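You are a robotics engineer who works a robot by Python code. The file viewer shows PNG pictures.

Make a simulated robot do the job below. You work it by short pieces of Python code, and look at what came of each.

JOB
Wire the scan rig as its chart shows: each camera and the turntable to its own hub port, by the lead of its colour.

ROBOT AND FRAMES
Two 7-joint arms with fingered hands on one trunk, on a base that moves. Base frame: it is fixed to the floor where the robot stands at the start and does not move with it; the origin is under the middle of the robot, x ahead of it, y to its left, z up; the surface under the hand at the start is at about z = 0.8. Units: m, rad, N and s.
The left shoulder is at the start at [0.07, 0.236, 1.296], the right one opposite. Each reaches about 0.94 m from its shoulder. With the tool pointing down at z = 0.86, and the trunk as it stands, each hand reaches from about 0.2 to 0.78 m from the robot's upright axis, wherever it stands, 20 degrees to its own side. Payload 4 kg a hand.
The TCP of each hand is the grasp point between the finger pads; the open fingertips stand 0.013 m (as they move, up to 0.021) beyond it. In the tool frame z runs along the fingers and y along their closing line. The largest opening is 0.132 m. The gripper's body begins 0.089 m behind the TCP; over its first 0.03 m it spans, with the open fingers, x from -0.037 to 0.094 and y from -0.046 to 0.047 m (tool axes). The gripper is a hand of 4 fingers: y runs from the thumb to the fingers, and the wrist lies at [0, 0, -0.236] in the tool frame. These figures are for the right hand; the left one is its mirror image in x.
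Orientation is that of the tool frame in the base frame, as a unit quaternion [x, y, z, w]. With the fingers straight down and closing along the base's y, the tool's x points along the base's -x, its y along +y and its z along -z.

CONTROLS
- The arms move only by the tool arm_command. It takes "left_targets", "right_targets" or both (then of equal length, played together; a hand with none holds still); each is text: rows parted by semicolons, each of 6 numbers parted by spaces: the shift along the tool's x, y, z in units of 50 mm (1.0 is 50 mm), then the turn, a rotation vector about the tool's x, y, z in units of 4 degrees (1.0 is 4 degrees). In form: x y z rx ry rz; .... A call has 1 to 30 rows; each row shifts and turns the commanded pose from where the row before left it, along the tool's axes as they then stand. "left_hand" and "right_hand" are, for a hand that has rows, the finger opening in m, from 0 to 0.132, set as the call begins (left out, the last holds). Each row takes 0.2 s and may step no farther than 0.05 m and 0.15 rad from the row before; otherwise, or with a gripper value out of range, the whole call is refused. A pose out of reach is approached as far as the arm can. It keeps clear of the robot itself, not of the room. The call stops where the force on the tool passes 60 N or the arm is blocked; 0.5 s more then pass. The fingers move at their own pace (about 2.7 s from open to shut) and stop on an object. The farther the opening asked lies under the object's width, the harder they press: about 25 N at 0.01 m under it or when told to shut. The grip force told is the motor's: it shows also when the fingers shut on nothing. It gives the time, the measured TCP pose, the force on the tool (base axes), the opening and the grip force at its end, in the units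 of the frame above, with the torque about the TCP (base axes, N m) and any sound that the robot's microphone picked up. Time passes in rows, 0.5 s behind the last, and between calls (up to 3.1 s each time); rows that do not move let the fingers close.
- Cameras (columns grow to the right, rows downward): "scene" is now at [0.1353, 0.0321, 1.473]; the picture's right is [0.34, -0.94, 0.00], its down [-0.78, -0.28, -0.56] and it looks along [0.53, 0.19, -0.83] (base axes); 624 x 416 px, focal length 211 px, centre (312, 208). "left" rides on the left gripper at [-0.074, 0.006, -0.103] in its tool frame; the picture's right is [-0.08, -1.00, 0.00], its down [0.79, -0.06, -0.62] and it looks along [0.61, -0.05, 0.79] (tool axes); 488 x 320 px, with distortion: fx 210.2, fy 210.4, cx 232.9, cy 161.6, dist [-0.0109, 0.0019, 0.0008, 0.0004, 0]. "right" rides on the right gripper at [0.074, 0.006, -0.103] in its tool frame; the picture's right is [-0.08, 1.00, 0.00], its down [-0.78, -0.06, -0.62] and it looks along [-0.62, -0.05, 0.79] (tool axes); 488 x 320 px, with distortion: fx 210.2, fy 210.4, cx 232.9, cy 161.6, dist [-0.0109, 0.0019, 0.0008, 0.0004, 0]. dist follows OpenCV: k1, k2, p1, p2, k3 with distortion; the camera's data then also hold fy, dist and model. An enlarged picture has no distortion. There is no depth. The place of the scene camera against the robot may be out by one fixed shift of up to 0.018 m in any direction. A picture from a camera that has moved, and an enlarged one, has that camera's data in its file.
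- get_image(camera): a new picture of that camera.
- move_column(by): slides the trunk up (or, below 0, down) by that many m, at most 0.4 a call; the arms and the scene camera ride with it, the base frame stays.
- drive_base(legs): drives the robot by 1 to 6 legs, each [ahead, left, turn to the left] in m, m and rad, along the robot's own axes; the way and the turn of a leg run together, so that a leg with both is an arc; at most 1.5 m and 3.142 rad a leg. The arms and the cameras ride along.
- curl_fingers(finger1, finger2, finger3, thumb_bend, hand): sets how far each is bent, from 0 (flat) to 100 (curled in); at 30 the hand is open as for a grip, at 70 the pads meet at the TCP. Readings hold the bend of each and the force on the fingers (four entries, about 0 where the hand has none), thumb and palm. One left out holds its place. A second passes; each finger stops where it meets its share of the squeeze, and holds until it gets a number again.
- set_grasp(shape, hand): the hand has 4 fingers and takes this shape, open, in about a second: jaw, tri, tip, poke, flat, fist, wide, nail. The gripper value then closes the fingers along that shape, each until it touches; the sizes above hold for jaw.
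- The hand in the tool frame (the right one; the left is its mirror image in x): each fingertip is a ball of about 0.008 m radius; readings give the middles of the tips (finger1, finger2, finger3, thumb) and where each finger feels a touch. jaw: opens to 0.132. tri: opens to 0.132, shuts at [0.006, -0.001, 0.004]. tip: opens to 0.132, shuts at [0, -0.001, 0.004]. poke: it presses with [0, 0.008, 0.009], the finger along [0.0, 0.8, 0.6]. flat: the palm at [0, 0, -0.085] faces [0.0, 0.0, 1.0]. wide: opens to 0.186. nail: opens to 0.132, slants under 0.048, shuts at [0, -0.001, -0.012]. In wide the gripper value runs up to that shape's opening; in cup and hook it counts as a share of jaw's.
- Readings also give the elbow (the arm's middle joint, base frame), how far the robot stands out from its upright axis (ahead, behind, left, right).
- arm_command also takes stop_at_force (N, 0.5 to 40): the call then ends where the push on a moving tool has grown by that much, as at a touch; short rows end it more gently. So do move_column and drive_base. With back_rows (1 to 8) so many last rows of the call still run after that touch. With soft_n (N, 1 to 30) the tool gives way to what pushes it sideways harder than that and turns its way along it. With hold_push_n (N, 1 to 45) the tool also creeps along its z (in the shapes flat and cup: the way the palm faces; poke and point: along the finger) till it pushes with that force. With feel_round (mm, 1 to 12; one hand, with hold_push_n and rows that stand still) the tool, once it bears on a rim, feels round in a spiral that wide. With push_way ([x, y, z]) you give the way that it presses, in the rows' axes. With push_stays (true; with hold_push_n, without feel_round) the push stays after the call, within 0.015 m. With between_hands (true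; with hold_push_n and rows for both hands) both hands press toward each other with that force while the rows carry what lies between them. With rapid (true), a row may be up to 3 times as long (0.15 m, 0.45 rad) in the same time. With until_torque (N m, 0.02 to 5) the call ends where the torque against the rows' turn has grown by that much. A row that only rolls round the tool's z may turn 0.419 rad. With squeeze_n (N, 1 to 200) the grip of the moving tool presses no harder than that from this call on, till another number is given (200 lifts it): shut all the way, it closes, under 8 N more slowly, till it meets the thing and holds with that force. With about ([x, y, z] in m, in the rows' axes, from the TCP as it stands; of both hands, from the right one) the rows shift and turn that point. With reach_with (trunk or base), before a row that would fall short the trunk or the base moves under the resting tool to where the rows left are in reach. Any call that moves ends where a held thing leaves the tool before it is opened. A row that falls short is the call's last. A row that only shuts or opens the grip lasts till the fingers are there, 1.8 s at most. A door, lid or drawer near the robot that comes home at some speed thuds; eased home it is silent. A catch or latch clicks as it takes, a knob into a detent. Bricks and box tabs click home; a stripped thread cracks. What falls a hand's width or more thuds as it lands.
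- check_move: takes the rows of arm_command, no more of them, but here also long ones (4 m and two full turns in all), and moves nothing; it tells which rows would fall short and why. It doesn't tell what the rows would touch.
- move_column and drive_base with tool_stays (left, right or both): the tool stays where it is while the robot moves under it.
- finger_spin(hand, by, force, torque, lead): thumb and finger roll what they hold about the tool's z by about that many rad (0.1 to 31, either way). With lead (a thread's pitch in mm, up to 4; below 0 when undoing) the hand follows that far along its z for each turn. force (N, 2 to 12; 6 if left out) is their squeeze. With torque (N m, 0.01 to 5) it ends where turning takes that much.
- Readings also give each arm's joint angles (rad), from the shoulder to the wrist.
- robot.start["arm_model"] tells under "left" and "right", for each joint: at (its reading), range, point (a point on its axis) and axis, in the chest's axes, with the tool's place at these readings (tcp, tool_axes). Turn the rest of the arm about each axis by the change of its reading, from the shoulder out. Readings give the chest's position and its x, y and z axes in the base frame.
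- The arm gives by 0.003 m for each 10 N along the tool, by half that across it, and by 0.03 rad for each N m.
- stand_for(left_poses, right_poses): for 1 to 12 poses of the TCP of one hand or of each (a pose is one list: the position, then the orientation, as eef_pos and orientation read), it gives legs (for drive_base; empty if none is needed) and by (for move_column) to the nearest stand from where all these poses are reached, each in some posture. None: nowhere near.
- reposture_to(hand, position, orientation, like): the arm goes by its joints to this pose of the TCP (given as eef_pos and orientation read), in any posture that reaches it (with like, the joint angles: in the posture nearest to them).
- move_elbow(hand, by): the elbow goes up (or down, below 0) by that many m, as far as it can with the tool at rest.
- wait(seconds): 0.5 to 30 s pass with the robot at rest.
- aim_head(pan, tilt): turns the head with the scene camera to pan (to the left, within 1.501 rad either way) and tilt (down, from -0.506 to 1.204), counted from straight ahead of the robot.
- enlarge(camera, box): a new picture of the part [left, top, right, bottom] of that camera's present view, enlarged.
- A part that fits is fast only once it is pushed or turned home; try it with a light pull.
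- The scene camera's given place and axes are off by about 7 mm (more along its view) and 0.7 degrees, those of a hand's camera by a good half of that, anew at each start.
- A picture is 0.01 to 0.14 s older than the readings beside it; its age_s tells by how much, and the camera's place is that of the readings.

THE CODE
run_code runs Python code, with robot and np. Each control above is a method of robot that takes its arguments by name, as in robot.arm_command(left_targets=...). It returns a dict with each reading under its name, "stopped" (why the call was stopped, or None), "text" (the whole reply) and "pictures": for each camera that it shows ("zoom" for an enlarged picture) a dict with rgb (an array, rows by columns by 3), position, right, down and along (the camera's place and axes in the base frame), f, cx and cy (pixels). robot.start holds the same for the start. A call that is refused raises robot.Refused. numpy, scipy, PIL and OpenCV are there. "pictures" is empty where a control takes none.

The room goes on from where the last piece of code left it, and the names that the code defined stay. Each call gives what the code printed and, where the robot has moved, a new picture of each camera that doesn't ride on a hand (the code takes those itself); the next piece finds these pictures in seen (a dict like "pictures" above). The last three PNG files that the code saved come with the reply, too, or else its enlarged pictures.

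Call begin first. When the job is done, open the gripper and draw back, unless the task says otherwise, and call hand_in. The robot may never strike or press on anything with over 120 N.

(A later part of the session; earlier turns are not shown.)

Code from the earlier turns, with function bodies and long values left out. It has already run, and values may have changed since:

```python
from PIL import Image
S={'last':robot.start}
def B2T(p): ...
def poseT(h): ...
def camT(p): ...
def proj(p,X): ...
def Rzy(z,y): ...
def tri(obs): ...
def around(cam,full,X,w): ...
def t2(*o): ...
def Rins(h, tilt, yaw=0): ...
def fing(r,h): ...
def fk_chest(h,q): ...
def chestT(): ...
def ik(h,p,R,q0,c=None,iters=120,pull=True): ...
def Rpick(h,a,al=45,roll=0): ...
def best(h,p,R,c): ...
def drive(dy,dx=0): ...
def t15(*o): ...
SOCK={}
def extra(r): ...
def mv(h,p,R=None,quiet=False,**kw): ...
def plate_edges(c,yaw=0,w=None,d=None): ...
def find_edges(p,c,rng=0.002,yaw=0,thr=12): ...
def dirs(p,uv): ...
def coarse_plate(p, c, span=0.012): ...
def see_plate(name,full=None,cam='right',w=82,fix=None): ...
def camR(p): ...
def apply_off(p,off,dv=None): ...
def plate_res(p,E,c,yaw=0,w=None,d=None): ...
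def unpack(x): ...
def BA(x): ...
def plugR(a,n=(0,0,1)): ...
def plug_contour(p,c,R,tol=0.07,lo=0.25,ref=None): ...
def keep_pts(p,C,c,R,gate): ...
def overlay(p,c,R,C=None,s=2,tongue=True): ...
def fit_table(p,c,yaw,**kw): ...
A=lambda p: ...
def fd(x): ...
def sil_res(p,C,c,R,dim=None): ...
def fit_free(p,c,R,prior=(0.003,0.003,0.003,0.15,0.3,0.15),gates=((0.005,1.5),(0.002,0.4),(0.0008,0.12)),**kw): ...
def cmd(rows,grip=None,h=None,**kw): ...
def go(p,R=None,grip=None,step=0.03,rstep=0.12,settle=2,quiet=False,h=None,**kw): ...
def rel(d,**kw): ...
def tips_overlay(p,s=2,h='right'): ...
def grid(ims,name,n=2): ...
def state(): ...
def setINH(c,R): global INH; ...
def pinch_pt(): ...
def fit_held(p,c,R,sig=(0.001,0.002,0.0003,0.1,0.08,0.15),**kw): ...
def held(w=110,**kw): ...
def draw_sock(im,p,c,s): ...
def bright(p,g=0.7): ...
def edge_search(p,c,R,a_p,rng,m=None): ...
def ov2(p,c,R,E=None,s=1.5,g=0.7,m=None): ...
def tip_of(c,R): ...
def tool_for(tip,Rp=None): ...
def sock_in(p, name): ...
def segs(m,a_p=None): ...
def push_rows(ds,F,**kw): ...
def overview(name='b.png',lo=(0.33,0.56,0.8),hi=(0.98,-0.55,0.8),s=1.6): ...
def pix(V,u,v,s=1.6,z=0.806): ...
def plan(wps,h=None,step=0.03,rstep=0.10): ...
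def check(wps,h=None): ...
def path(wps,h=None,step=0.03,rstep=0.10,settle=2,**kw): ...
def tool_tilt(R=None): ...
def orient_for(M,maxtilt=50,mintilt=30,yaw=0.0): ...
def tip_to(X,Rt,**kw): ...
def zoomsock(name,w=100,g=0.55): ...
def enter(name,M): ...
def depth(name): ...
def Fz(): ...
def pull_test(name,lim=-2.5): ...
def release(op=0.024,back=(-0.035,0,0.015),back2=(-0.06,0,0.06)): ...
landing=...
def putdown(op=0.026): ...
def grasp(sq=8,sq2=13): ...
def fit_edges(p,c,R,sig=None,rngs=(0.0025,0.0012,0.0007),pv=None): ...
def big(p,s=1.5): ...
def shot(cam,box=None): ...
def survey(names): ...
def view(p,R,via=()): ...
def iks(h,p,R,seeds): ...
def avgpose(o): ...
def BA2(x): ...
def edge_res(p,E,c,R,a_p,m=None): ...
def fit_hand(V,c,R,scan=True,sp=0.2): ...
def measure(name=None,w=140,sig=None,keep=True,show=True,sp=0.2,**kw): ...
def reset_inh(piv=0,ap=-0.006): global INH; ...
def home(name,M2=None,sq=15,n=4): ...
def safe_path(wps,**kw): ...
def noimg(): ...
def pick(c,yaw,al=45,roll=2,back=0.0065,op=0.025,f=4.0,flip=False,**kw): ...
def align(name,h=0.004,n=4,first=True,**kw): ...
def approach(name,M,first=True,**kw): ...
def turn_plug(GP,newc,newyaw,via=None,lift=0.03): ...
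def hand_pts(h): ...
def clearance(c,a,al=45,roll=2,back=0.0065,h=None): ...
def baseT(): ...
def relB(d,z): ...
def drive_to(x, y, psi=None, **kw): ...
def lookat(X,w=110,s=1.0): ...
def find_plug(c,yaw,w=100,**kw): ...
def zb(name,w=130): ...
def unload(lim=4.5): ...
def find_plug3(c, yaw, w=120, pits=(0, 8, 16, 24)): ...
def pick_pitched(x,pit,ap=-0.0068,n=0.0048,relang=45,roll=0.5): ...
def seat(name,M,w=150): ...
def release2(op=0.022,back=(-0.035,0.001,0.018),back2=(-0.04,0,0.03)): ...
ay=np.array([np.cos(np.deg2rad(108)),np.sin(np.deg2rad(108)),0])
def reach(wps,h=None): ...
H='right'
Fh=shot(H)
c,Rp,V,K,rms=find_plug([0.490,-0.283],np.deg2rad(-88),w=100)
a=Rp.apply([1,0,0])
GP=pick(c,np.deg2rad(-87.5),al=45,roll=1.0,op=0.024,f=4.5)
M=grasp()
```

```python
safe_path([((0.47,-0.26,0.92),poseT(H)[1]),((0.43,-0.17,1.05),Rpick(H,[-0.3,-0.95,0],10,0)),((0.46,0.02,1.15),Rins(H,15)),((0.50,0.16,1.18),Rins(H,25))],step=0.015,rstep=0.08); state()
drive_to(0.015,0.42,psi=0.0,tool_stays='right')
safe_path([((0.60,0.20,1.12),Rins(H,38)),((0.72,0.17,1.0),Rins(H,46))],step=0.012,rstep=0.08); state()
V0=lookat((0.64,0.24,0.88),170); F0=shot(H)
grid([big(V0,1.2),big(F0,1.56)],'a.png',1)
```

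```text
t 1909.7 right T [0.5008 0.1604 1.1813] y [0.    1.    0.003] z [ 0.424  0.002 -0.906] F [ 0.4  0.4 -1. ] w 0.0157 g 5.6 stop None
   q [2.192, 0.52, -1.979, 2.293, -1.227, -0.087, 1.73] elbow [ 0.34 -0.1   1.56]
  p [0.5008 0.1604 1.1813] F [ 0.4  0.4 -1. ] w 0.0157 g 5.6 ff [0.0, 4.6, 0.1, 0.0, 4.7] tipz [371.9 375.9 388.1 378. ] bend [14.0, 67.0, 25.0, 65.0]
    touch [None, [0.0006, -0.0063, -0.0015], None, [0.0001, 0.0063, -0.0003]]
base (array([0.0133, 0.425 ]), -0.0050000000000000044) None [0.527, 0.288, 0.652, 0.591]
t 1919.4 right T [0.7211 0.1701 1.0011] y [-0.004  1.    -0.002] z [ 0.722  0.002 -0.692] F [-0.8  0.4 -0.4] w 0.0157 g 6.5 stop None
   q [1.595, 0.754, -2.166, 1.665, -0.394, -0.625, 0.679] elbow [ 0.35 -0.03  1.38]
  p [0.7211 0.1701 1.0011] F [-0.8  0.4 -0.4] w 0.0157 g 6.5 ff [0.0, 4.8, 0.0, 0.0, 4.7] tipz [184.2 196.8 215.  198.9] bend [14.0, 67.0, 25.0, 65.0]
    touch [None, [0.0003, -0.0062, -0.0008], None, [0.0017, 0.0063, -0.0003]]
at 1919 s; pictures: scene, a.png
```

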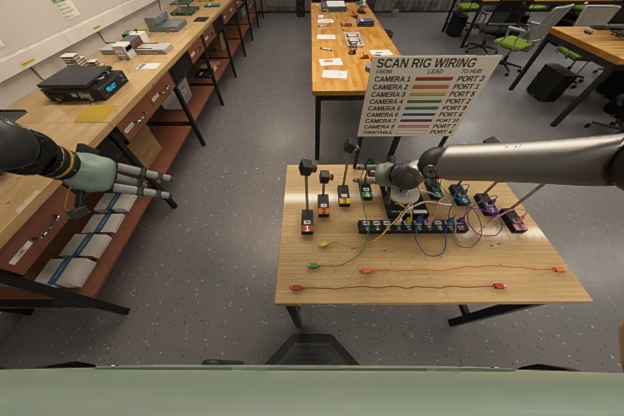

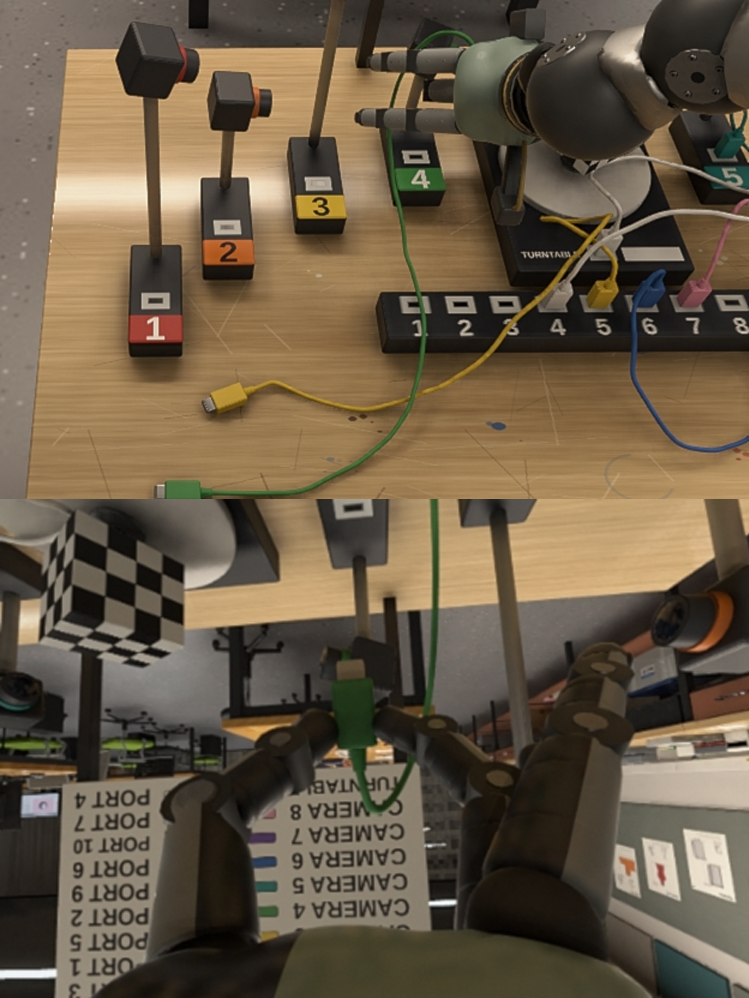

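```python
safe_path([((0.745,0.17,0.925),Rins(H,47)),((0.775,0.17,0.897),Rins(H,47))],step=0.008,stop_at_force=4); state()
M=measure('c4',sp=0.1); i0=M['im']; F0=M['full']
r=S['last']; p,R=poseT(H); print((p+R.apply(np.array(r['right_fingertips']))).round(3))
V0=lookat((0.75,0.22,0.87),100)
grid([i0,big(F0),big(V0,1.2)],'a.png',2)
```

```text
t 1925.5 right T [0.776  0.1684 0.8971] y [0.    1.    0.003] z [ 0.731  0.002 -0.682] F [ 0.5  0.5 -0.1] w 0.0157 g 6.1 stop None
   q [1.333, 0.559, -2.14, 1.218, -0.18, -0.482, 0.564] elbow [0.38 0.02 1.3 ]
  p [0.776  0.1684 0.8971] F [ 0.5  0.5 -0.1] w 0.0157 g 6.1 ff [0.0, 4.7, 0.0, 0.0, 4.7] tipz [ 80.3  93.  111.6  94.8] bend [14.0, 67.0, 25.0, 65.0]
    touch [None, [0.0001, -0.0065, -0.0001], None, [0.0005, 0.0064, -0.0005]]
  pinch [-6.3 -1.5  6.5] pivot [-1. -4.  2.] tilt [-0.4 -1.9  1.4] inl 15/17 m2.7 tip-sock [-8.7 -2.9 33. ] (plate n0 off [0. 0. 0.])
[[0.76  0.258 0.881]
 [0.78  0.182 0.893]
 [0.794 0.249 0.912]
 [0.779 0.152 0.895]]
at 1926 s; pictures: scene, a.png
```

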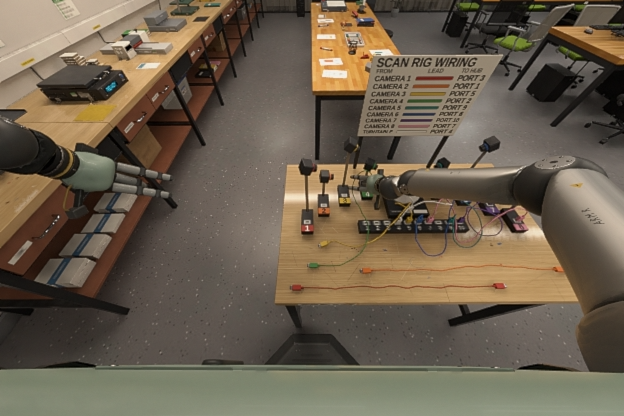

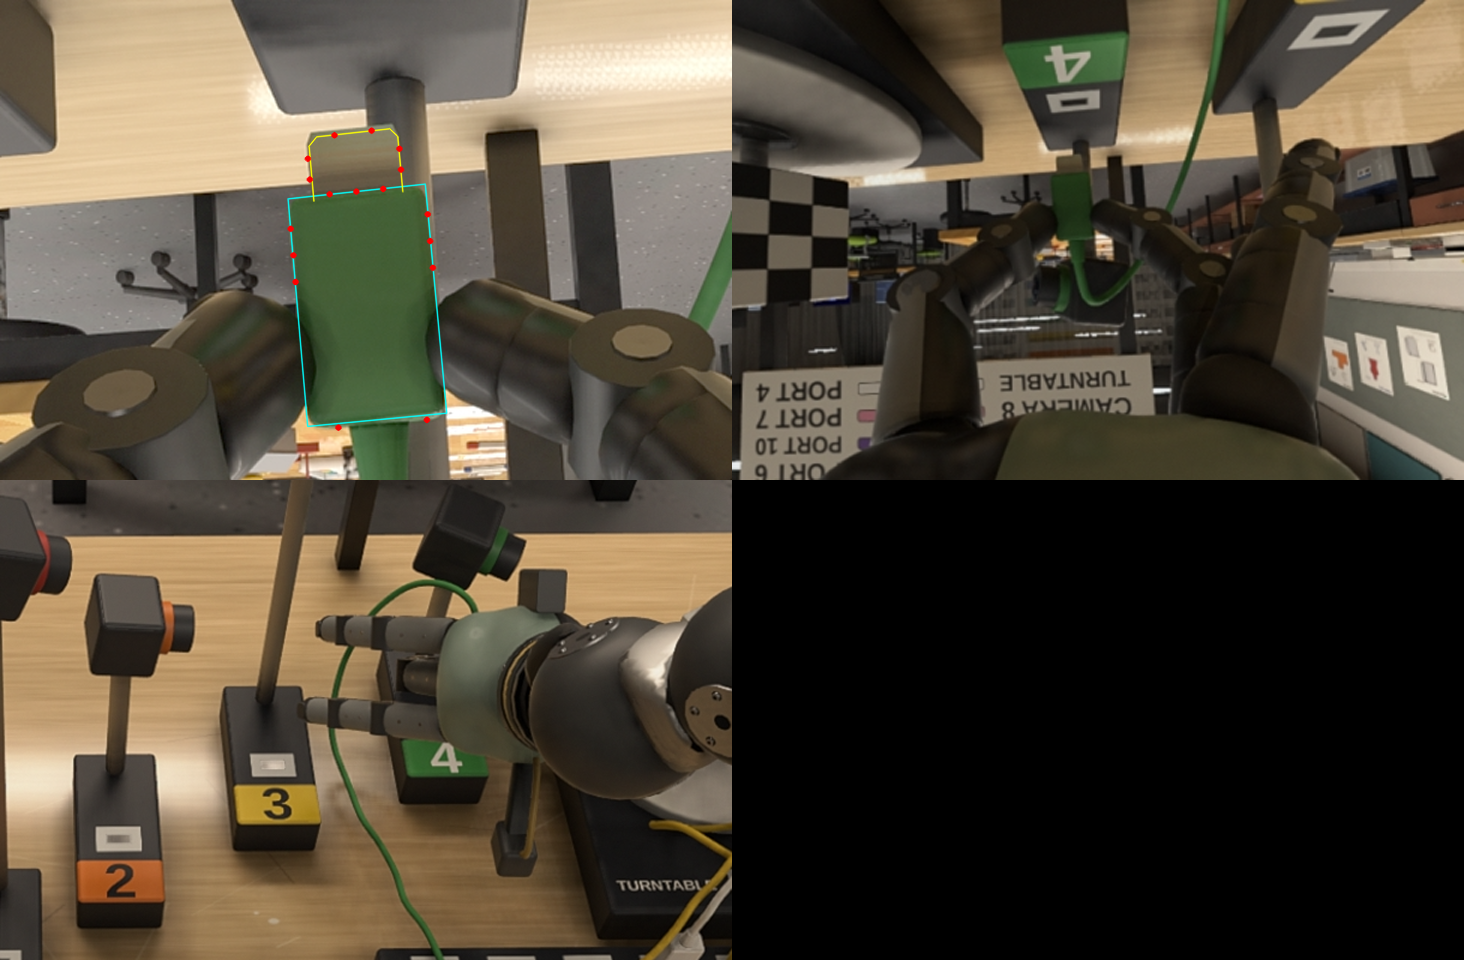

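```python
M=approach('c4',M,first=True)
grid([M['im'],big(M['full'])],'a.png',2)
```

```text
p [0.7837 0.1731 0.8746] F [-0.2  0.1 -0.4] w 0.0157 g 5.6 ff [0.0, 4.7, 0.0, 0.0, 4.8] tipz [59.8 71.  92.  72. ] bend [14.0, 67.0, 25.0, 65.0]
    touch [None, [0.001, -0.0059, -0.0011], None, [0.0013, 0.007, -0.0008]]
  pinch [-6.1 -1.5  6.4] pivot [-1. -6.  2.] tilt [-0.2 -1.6 -0.1] inl 16/19 m2.5 tip-sock [-2.2  1.1 12. ] (plate n52 off [ 1.3  1.6 -1.1])
  pinch [-6.1 -1.5  6.3] pivot [-1. -6.  2.] tilt [ 0.2 -1.3 -0.1] inl 13/17 m26.3 tip-sock [-1.1 -0.9  3.7] (plate n52 off [ 0.9  0.6 -0. ])
  pinch [-6.1 -1.4  6.3] pivot [-0. -6.  2.] tilt [ 0.5 -1.3 -0. ] inl 15/17 m27.7 tip-sock [0.2 0.1 4.5] (plate n52 off [ 0.7  1.2 -0.4])
  tool tilt 49.9
at 1929 s; pictures: scene, a.png
```

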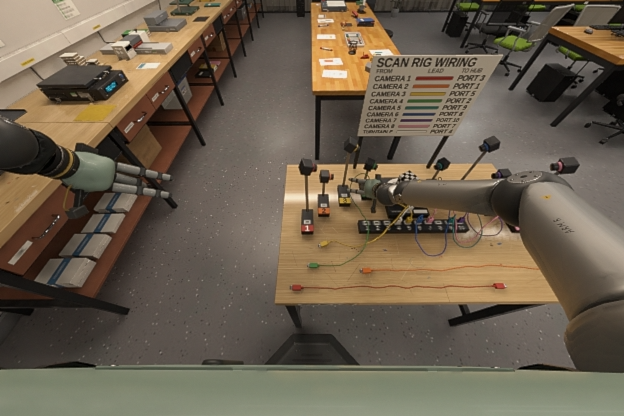

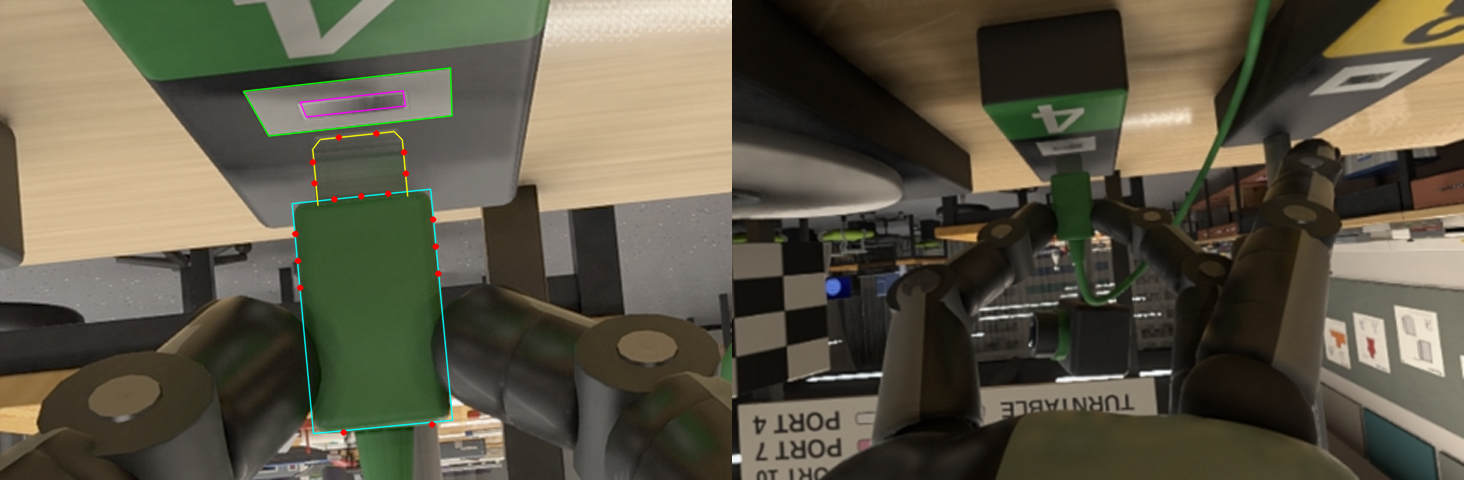

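```python
ok=seat('c4',M,w=150)
if ok:
    a0=np.array(Image.open('a.png')); release2(op=0.023,back=(-0.03,0,0.022),back2=(-0.03,0,0.035))
    Fh=shot(H); Va=around(H,Fh,SOCK['c4']+[0,0,0.012],90)
    Image.fromarray(np.vstack([a0,np.hstack([big(Fh)[:480],big(bright(Va,0.6))[:480]])])).save('a.png')
```

```text
!! stopped in row 9 (right hand): the force on the tool changed by as much as was asked; the commanded pose now lies on the row's line, as far along as the tool got
  p [0.7865 0.172  0.8606] F [1.1 0.9 0.6] w 0.0156 g 7.7 ff [0.0, 7.1, 0.0, 0.0, 7.0] tipz [45.5 57.  77.8 58. ] bend [14.0, 67.0, 26.0, 65.0]
    touch [None, [0.0001, -0.006, 0.0001], None, [0.0013, 0.0055, -0.0005]]
  pinch [-5.6 -1.7  6.3] pivot [-2. -5.  1.] tilt [-1.   0.3 -0.3] inl 11/11 m0.0 tip-sock [ 1.   0.9 -1.6] (plate n45 off [ 1.9  0.7 -0.8])
  plumb [-0.3 -0.7  0. ]
  !! heard: snap
  p [0.7855 0.1718 0.8519] F [-1.7  0.1  9. ] w 0.0152 g 14.9 ff [0.2, 14.6, 0.1, 0.0, 15.2] tipz [36.5 48.5 68.6 49.4] bend [15.0, 67.0, 27.0, 65.0]
    touch [None, [0.001, -0.0048, -0.0007], None, [0.0007, 0.0048, 0.0]]
  p [0.7869 0.1721 0.8526] F [-1.7 -0.7 13.2] w 0.0155 g 14.7 ff [0.5, 15.7, 0.0, 0.0, 16.6] tipz [37.3 50.1 69.6 50.1] bend [15.0, 67.0, 27.0, 65.0]
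    touch [[0.0061, -0.0005, 0.0038], [0.0004, -0.0053, 0.0002], None, [0.0006, 0.0047, -0.0002]]
snap True
  p [0.7865 0.1718 0.8518] F [ 0.7 -0.8  5.2] w 0.0154 g 15.3 ff [0.0, 14.4, 0.0, 0.0, 15.0] tipz [36.6 49.3 68.6 49.3] bend [15.0, 67.0, 27.0, 65.0]
    touch [None, [0.0001, -0.0047, -0.0009], None, [0.0005, 0.0051, -0.0003]]
  p [0.7866 0.1716 0.8519] F [ 0.9  0.1 -0.5] w 0.0239 g 0.2 ff [0.0, 0.1, 0.0, 0.1, 0.0] tipz [42.6 49.4 77.  48.2] bend [3.0, 63.0, 5.0, 63.0]
  p [0.7548 0.1716 0.8716] F [-0.3 -0.   0.1] w 0.0239 g 0.0 ff [0.0, 0.0, 0.0, 0.0, 0.0] tipz [62.4 69.1 95.  67.9] bend [3.0, 63.0, 7.0, 63.0]
  p [0.726  0.1716 0.9081] F [ 0.1  0.5 -0.1] w 0.0239 g 0.0 ff [0.0, 0.0, 0.0, 0.1, 0.0] tipz [ 99.  105.6 131.6 104.4] bend [3.0, 63.0, 7.0, 63.0]
at 1947 s; pictures: scene, a.png
```

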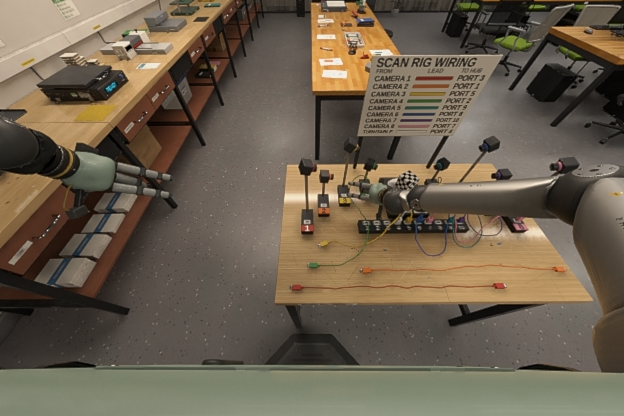

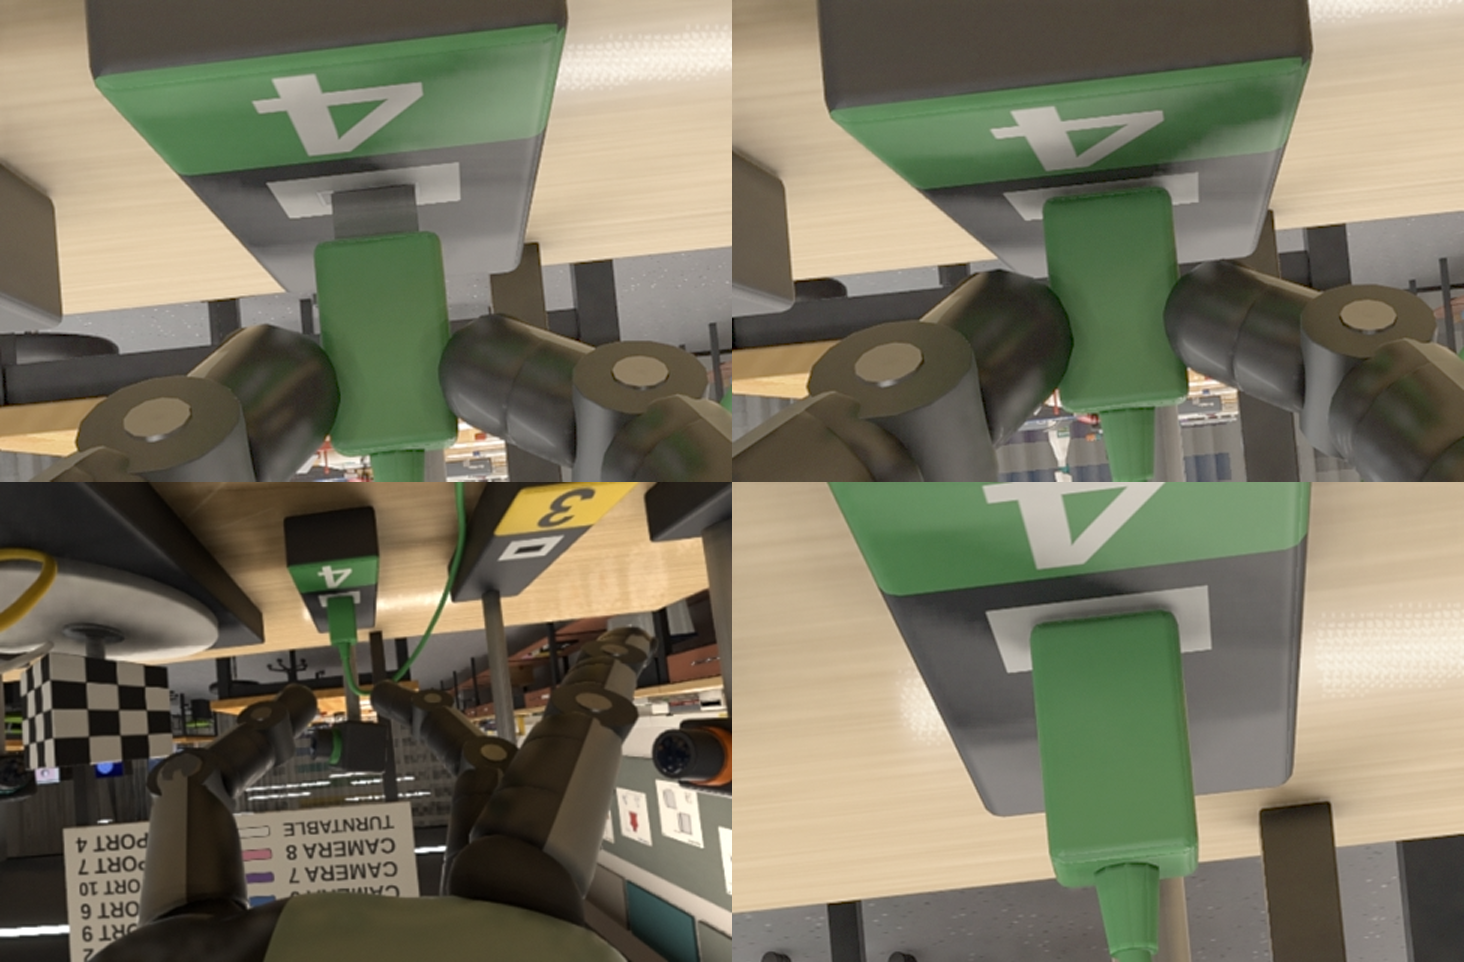

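```python
safe_path([((0.68,0.17,1.0),Rins(H,45))],step=0.012,stop_at_force=4)
safe_path([((0.55,0.05,1.10),Rins(H,30)),(relB((0.50,-0.45),1.16),Rins(H,25))])
drive_to(0.01,-0.17,psi=0.0)
H='left'
safe_path([((0.52,0.33,1.03),Rpick(H,ay,10,0)),((0.538,0.355,0.89),Rpick(H,ay,35,1))],step=0.02)
Fh=shot(H); c,Rp,V,K,rms,x=find_plug3([0.531,0.373],np.deg2rad(110),w=100)
grid([ov2(V,c,Rp,K),big(Fh)],'a.png',1)
```

```text
t 1951.7 right T [0.6784 0.1696 1.    ] y [-0.008  1.     0.001] z [ 0.707  0.007 -0.707] F [-0.5 -0.3  0.9] w 0.0239 g 0.1 stop None
   q [1.52, 0.871, -2.046, 1.81, -0.452, -0.71, 0.618] elbow [ 0.32 -0.06  1.37]
t 1955.3 right T [ 0.5109 -0.0278  1.1604] y [-0.     1.    -0.003] z [ 0.421 -0.003 -0.907] F [0.3 1.3 1.1] w 0.0239 g 0.1 stop None
   q [1.981, 1.513, -1.81, 2.08, -1.339, -0.133, 0.548] elbow [ 0.13 -0.16  1.4 ]
base (array([ 0.009 , -0.1752]), -0.0050000000000000044) None [0.53, 0.288, 0.65, 0.651]
t 1964.4 left T [0.5384 0.3554 0.8891] y [-0.952 -0.306  0.014] z [-0.186  0.541 -0.82 ] F [-0.2  0.5  0. ] w 0.025 g 0.1 stop None
   q [1.393, 0.579, -2.234, 0.951, -1.292, -0.131, -0.766] elbow [0.38 0.23 1.33]
  plug [0.5308 0.3742 0.8062] yaw 111.3 pitch -0.8 score 24.1
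at 1964 s; pictures: scene, a.png
```

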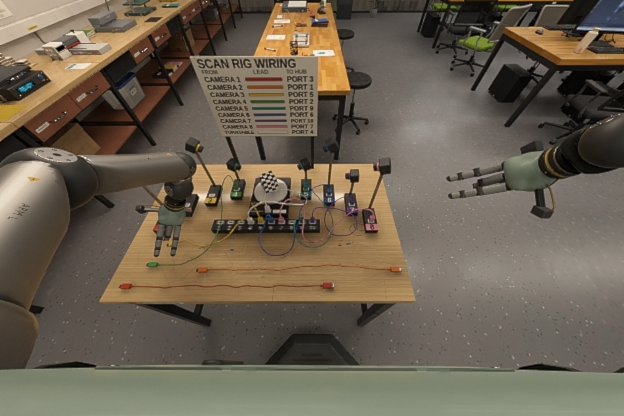

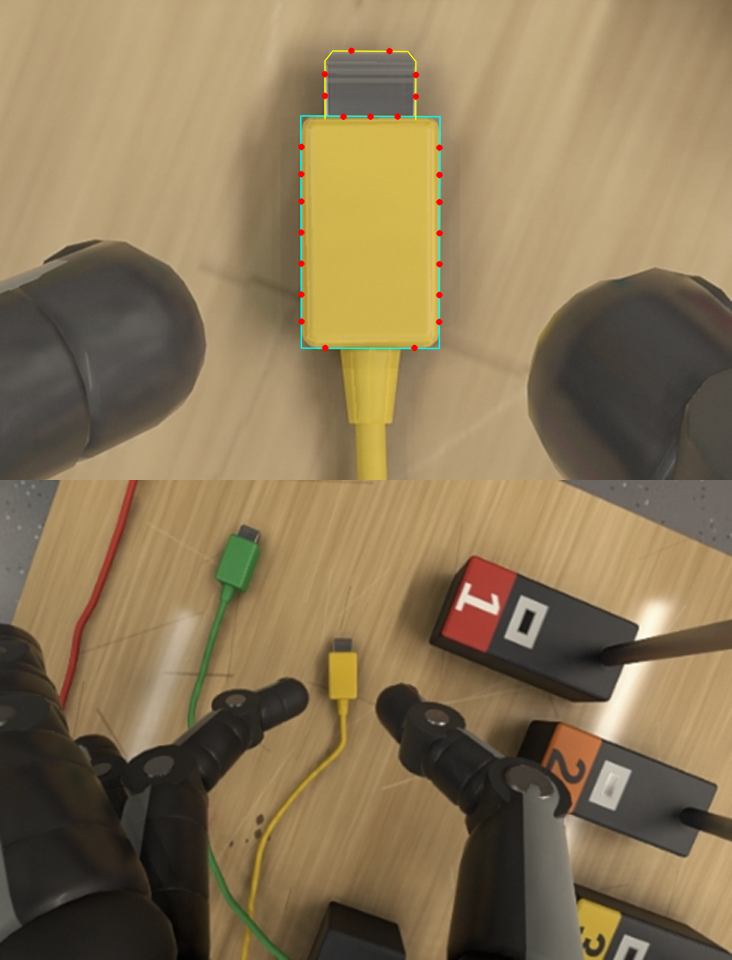

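```python
a=Rp.apply([1,0,0]); print(clearance(c,a))
go((0.545,0.36,0.93),Rpick(H,a,30,1),step=0.02,quiet=True)
rel([0.03,0,0],step=0.02,quiet=True); Fh=shot(H); grid([landing(Fh,c,plugR([a[0],a[1],0]),al=45,roll=1.5,back=0.0065,s=2)],'a.png',1)
```

```text
(np.float64(0.0353), 'th', 'c1')
at 1967 s; pictures: scene, a.png
```

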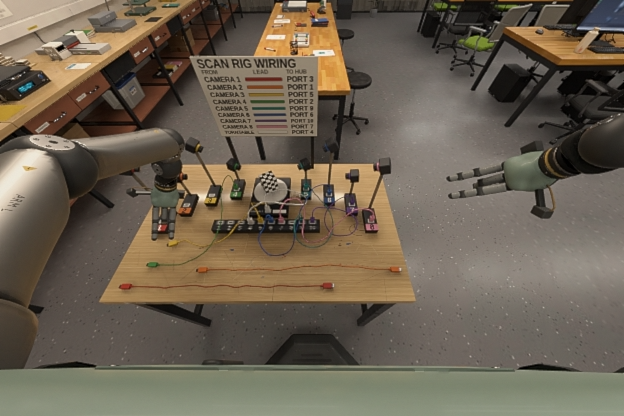

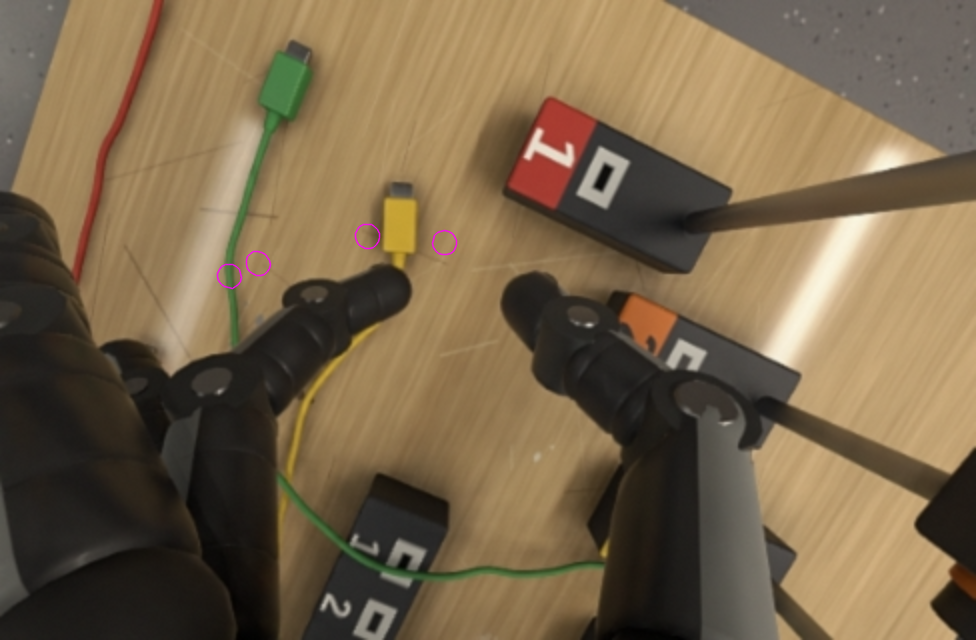

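```python
RV=Rpick(H,[0,1,0],5,2)
go((0.48,0.315,0.87),RV,step=0.015,grip=0.004,quiet=True)
go((0.48,0.315,0.822),RV,step=0.008,stop_at_force=3,quiet=True)
rel([0,0,-0.012],step=0.001,settle=0,stop_at_force=2,quiet=True); state()
rel([0,0,0.0012],step=0.001,settle=1,quiet=True)
rel([-0.052,-0.005,0],step=0.004,stop_at_force=4,quiet=True); state()
rel([0.01,0,0.06],step=0.015,quiet=True,grip=0.024)
go((0.545,0.36,0.93),Rpick(H,a,35,1),step=0.02,quiet=True)
Fh=shot(H); grid([landing(Fh,c,plugR([a[0],a[1],0]),al=45,roll=1.5,back=0.0065,s=2)],'a.png',1)
```

```text
!! stopped in row 10 (left hand): the force on the tool changed by as much as was asked; the commanded pose now lies on the row's line, as far along as the tool got
  p [0.4786 0.3169 0.8164] F [ 0.4 -0.4  0.2] w 0.0041 g 0.1 ff [0.1, 0.0, 0.0, 0.0, 0.1] tipz [33.4 11.5 29.2 13.1] bend [1.0, 69.0, 1.0, 69.0]
  p [0.4261 0.3107 0.8164] F [-0.8 -0.6 -0.1] w 0.0041 g 0.1 ff [0.1, 0.1, 0.0, 0.0, 0.1] tipz [33.4 11.5 29.2 13.1] bend [1.0, 69.0, 1.0, 69.0]
at 1982 s; pictures: scene, a.png
```

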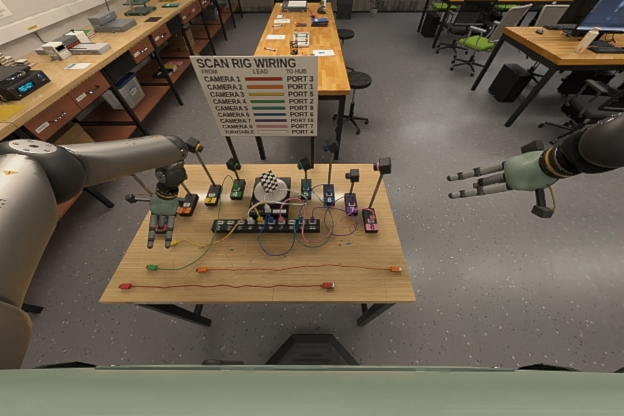

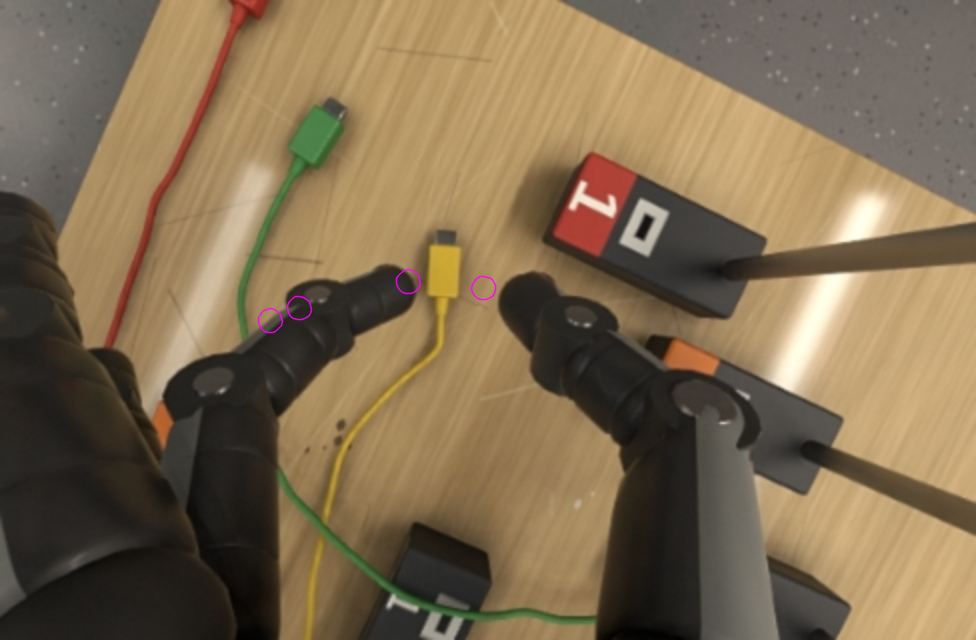

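```python
go((0.538,0.357,0.885),Rpick(H,a,45,1),step=0.015,quiet=True)
GP=pick(c,np.deg2rad(111.3),al=45,roll=1.2,op=0.024,f=4.5)
M=grasp(); grid([M['im']],'a.png',1)
```

```text
plug [0.5307 0.3747 0.806 ] yaw 111.3
  !! stopped in row 9 (left hand): the force on the tool changed by as much as was asked; the commanded pose now lies on the row's line, as far along as the tool got
  p [0.5335 0.3628 0.814 ] F [-1.5 -0.1  2.3] w 0.0229 g 0.1 ff [0.1, 0.1, 0.0, 0.0, 2.4] tipz [40.  10.5  7.1 10.3] bend [1.0, 63.0, 1.0, 63.0]
    touch [None, None, None, [0.0065, -0.003, 0.0102]]
  pinch before closing [-6.   0.8  4.5] rms 0.05
  p [0.532  0.3634 0.8155] F [-1.1 -1.3  4.2] w 0.0142 g 7.8 ff [0.0, 6.8, 3.8, 0.1, 6.9] tipz [33.1 11.9  6.2 11.8] bend [20.0, 66.0, 9.0, 66.0]
    touch [None, [-0.0001, -0.0054, -0.0006], [0.005, -0.0011, 0.0038], [-0.0007, 0.0058, 0.0006]]
  p [0.5328 0.3636 0.8347] F [ 0.1 -0.  -0.1] w 0.0128 g 5.1 ff [0.0, 5.9, 0.0, 0.0, 5.8] tipz [50.  31.  19.2 31.2] bend [25.0, 66.0, 17.0, 66.0]
    touch [None, [0.0006, -0.0057, -0.0002], None, [0.0003, 0.0071, -0.0008]]
  pinch [-6.2 -0.5  5.9] pivot [-1. -0. -0.] tilt [ 53.  -78.1 -54. ] inl 17/17 m3.0
  rel. table [-0.5 -0.5 -0.2]
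at 1996 s; pictures: scene, a.png
```

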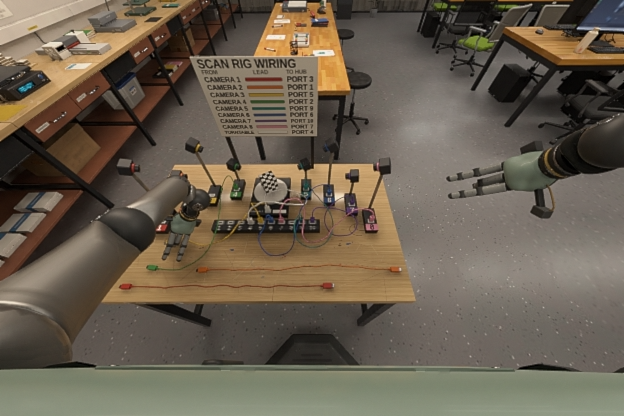

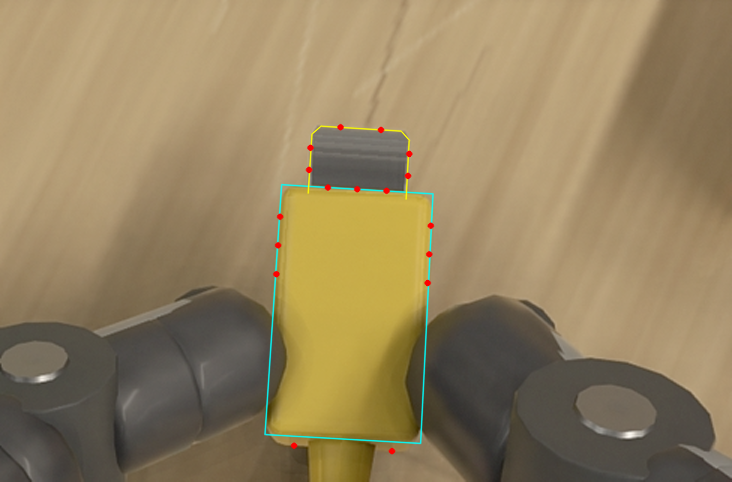

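```python
safe_path([((0.53,0.375,0.90),Rpick(H,a,35,0)),((0.53,0.38,0.95),Rpick(H,[-0.7,0.7,0],0,0))],step=0.012,rstep=0.08)
drive_to(0.015,0.03,psi=0.0,tool_stays='left')
safe_path([((0.58,0.36,0.96),Rins(H,25)),((0.67,0.335,0.95),Rins(H,45))],step=0.012,rstep=0.08,stop_at_force=4); state()
V0=lookat((0.62,0.2,0.86),150); F0=shot(H)
grid([big(V0,1.2),big(F0,1.56)],'a.png',1)
```

```text
t 1999.8 left T [0.5305 0.3808 0.9494] y [-0.71  -0.704  0.002] z [-0.007  0.004 -1.   ] F [ 0.5 -0.4 -0.6] w 0.0127 g 5.4 stop None
   q [0.607, 0.246, 0.918, 1.192, -1.093, -1.96, -2.194] elbow [0.28 0.17 1.14]
base (array([0.014 , 0.0293]), -0.0020000000000000018) None [0.566, 0.288, 0.423, 0.652]
t 2012.2 left T [0.6691 0.3365 0.9514] y [ 0.004 -1.     0.004] z [ 0.708  0.    -0.706] F [ 0.5 -0.  -0.1] w 0.0126 g 5.5 stop None
   q [0.15, -0.171, 0.377, 1.733, -0.195, -1.072, -1.796] elbow [0.17 0.22 1.06]
  p [0.6691 0.3365 0.9514] F [ 0.5 -0.  -0.1] w 0.0126 g 5.5 ff [0.0, 5.7, 0.1, 0.1, 5.8] tipz [132.7 146.7 167.8 147.9] bend [26.0, 66.0, 16.0, 66.0]
    touch [None, [0.001, -0.0057, -0.001], None, [0.0001, 0.0078, 0.0]]
at 2012 s; pictures: scene, a.png
```

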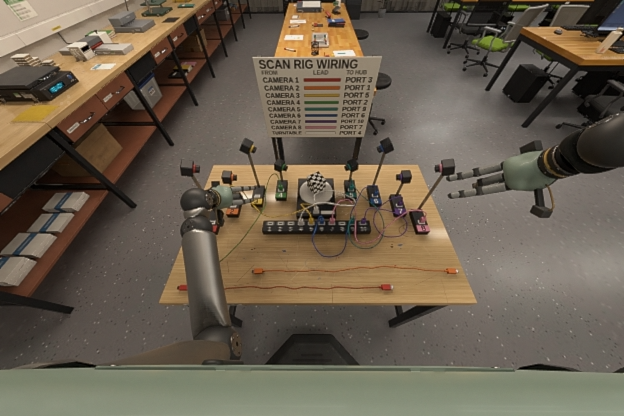

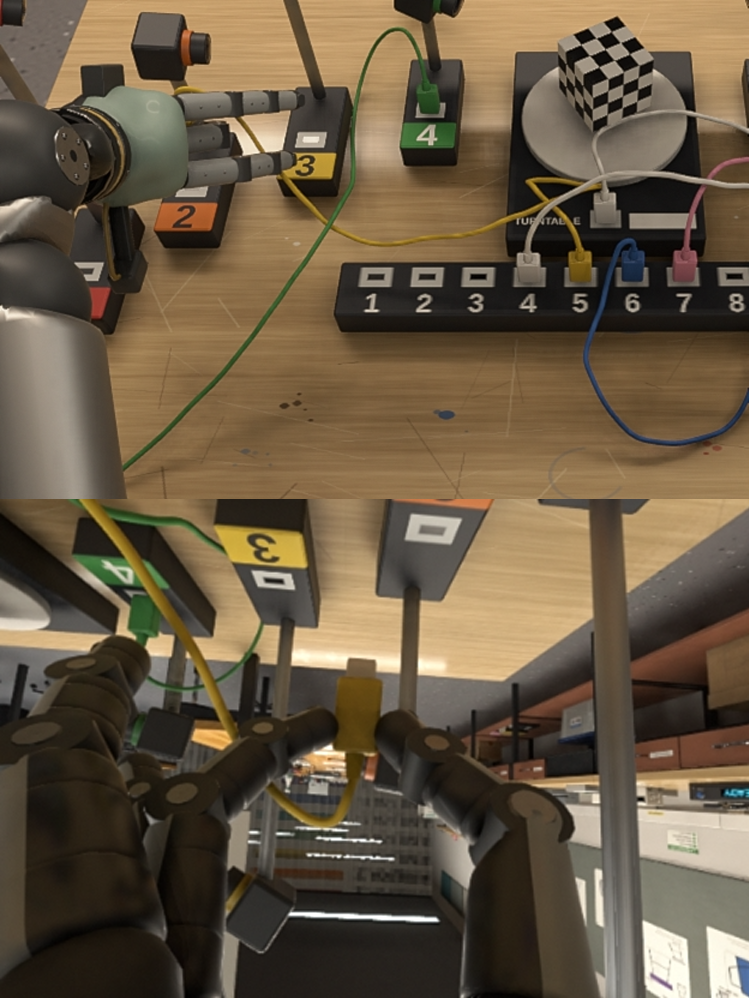

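```python
safe_path([((0.69,0.28,0.92),Rins(H,47)),((0.735,0.274,0.895),Rins(H,47))],step=0.01,stop_at_force=4); state()
M=measure('c3',sp=0.1); i0=M['im']; F0=M['full']
M=approach('c3',M,first=True)
grid([i0,big(F0),M['im'],big(M['full'])],'a.png',2)
```

```text
t 2017.7 left T [0.7368 0.2722 0.8936] y [ 0.002 -1.    -0.002] z [ 0.728  0.003 -0.685] F [-0.6  0.5  0.5] w 0.0126 g 5.5 stop None
   q [0.264, -0.14, 0.185, 1.374, 0.031, -0.801, -1.822] elbow [0.2  0.22 1.07]
  p [0.7368 0.2722 0.8936] F [-0.6  0.5  0.5] w 0.0126 g 5.5 ff [0.0, 5.9, 0.0, 0.0, 5.8] tipz [ 74.   88.9 109.9  90.3] bend [26.0, 66.0, 16.0, 66.0]
    touch [None, [0.0005, -0.0058, -0.0009], None, [-0.0003, 0.0074, -0.0008]]
  pinch [-5.5 -0.3  5.8] pivot [-0. -4. -1.] tilt [-1.5 -2.4 -1. ] inl 17/17 m1.5 tip-sock [-13.6  -2.4  30.3] (plate n0 off [0. 0. 0.])
  p [0.7488 0.2783 0.877 ] F [-0.   0.6 -0.4] w 0.0126 g 5.8 ff [0.1, 5.9, 0.0, 0.0, 5.9] tipz [58.  72.7 95.4 73.5] bend [26.0, 66.0, 16.0, 66.0]
    touch [None, [0.0014, -0.006, 0.0007], None, [-0.0002, 0.0074, 0.001]]
  pinch [-5.3 -0.1  5.8] pivot [ 0. -5. -1.] tilt [-0.5 -0.3  0.3] inl 16/17 m5.1 tip-sock [-1.5  2.  12.7] (plate n37 off [1.  1.  1.6])
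  pinch [-5.5 -0.3  6.1] pivot [-0. -4. -1.] tilt [-1.6  1.1 -0.2] inl 15/17 m24.2 tip-sock [0.5 0.6 4.2] (plate n52 off [-0.2 -0.4  0.3])
  tool tilt 49.8
at 2021 s; pictures: scene, a.png
```

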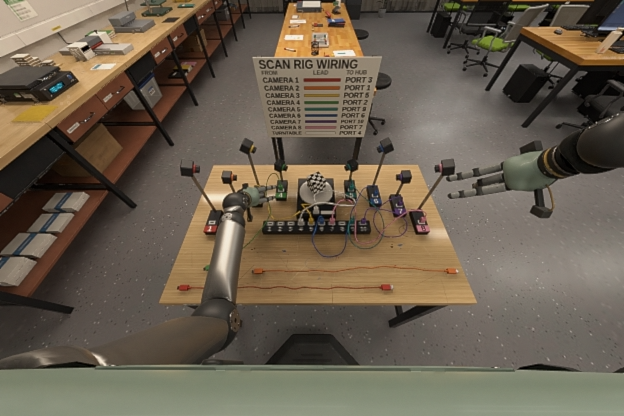

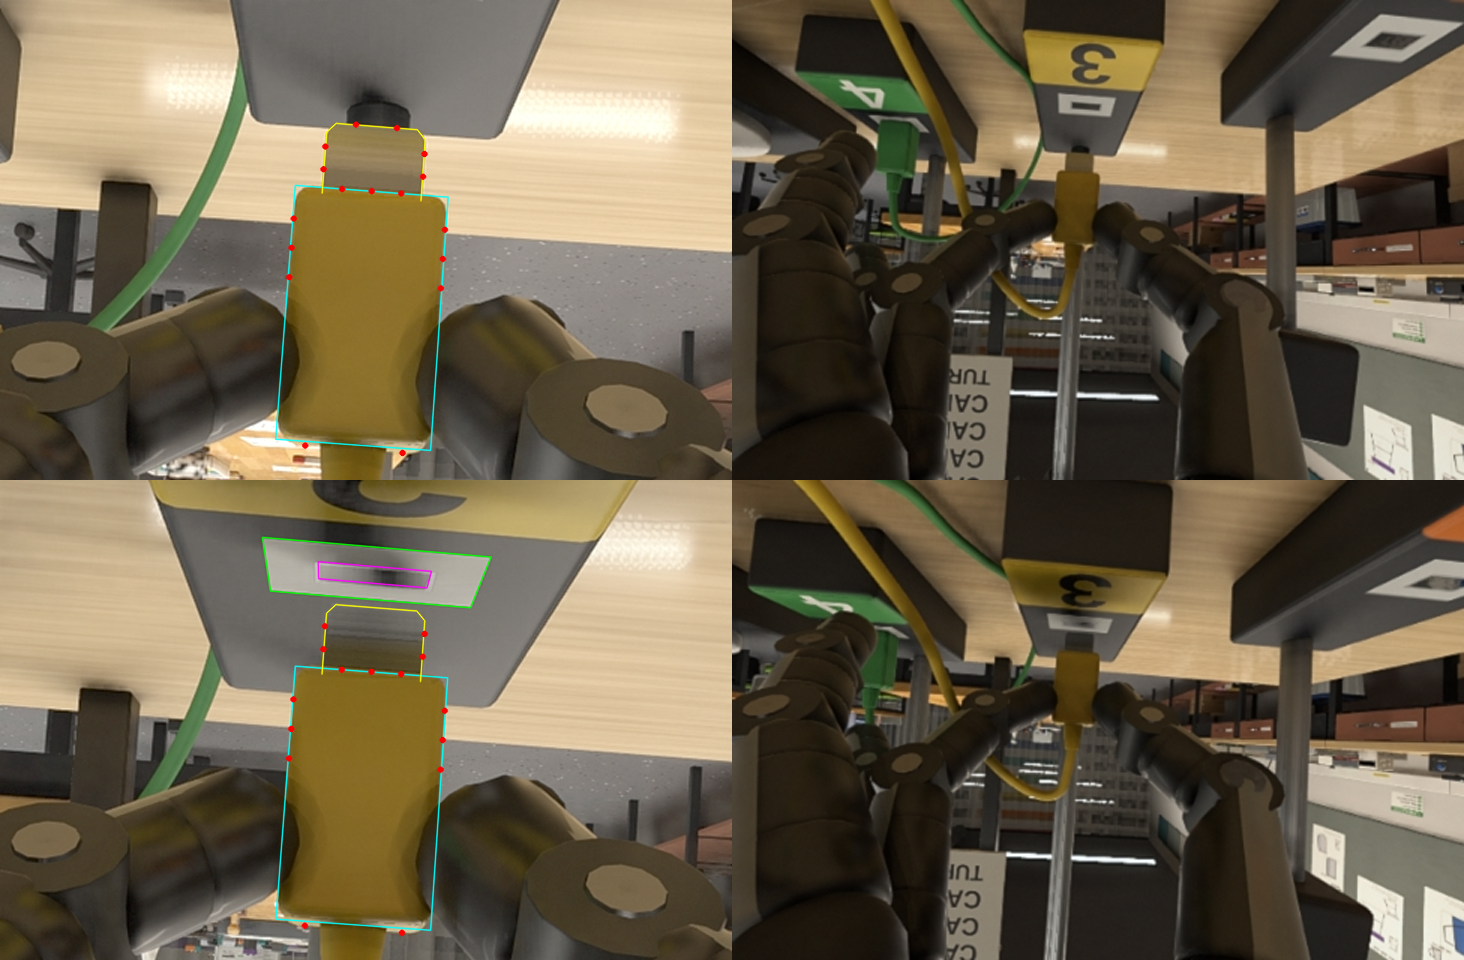

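```python
ok=seat('c3',M,w=150)
if ok:
    a0=np.array(Image.open('a.png')); release2(op=0.022,back=(-0.035,0,0.02),back2=(-0.03,0,0.03))
    Fh=shot(H); Va=around(H,Fh,SOCK['c3']+[0,-0.05,0.012],200)
    Image.fromarray(np.vstack([a0,np.hstack([big(Fh)[:480],big(bright(Va,0.6))[:480]])])).save('a.png')
```

```text
!! stopped in row 7 (left hand): the force on the tool changed by as much as was asked; the commanded pose now lies on the row's line, as far along as the tool got
  p [0.7479 0.2733 0.8621] F [0.7 0.1 0.9] w 0.0139 g 6.1 ff [0.0, 6.3, 0.0, 0.0, 6.3] tipz [42.9 57.8 80.4 58.7] bend [26.0, 66.0, 16.0, 66.0]
    touch [None, [0.0004, -0.0051, -0.001], None, [0.0002, 0.0073, 0.0004]]
  pinch [-5.5 -0.5  6.1] pivot [-1. -1. -1.] tilt [-1.8  3.5  0.2] inl 11/11 m0.0 tip-sock [ 1.  -1.  -0.5] (plate n44 off [ 0.1 -1.   0.1])
NOT ENTERED
at 2023 s; pictures: scene, a.png
```

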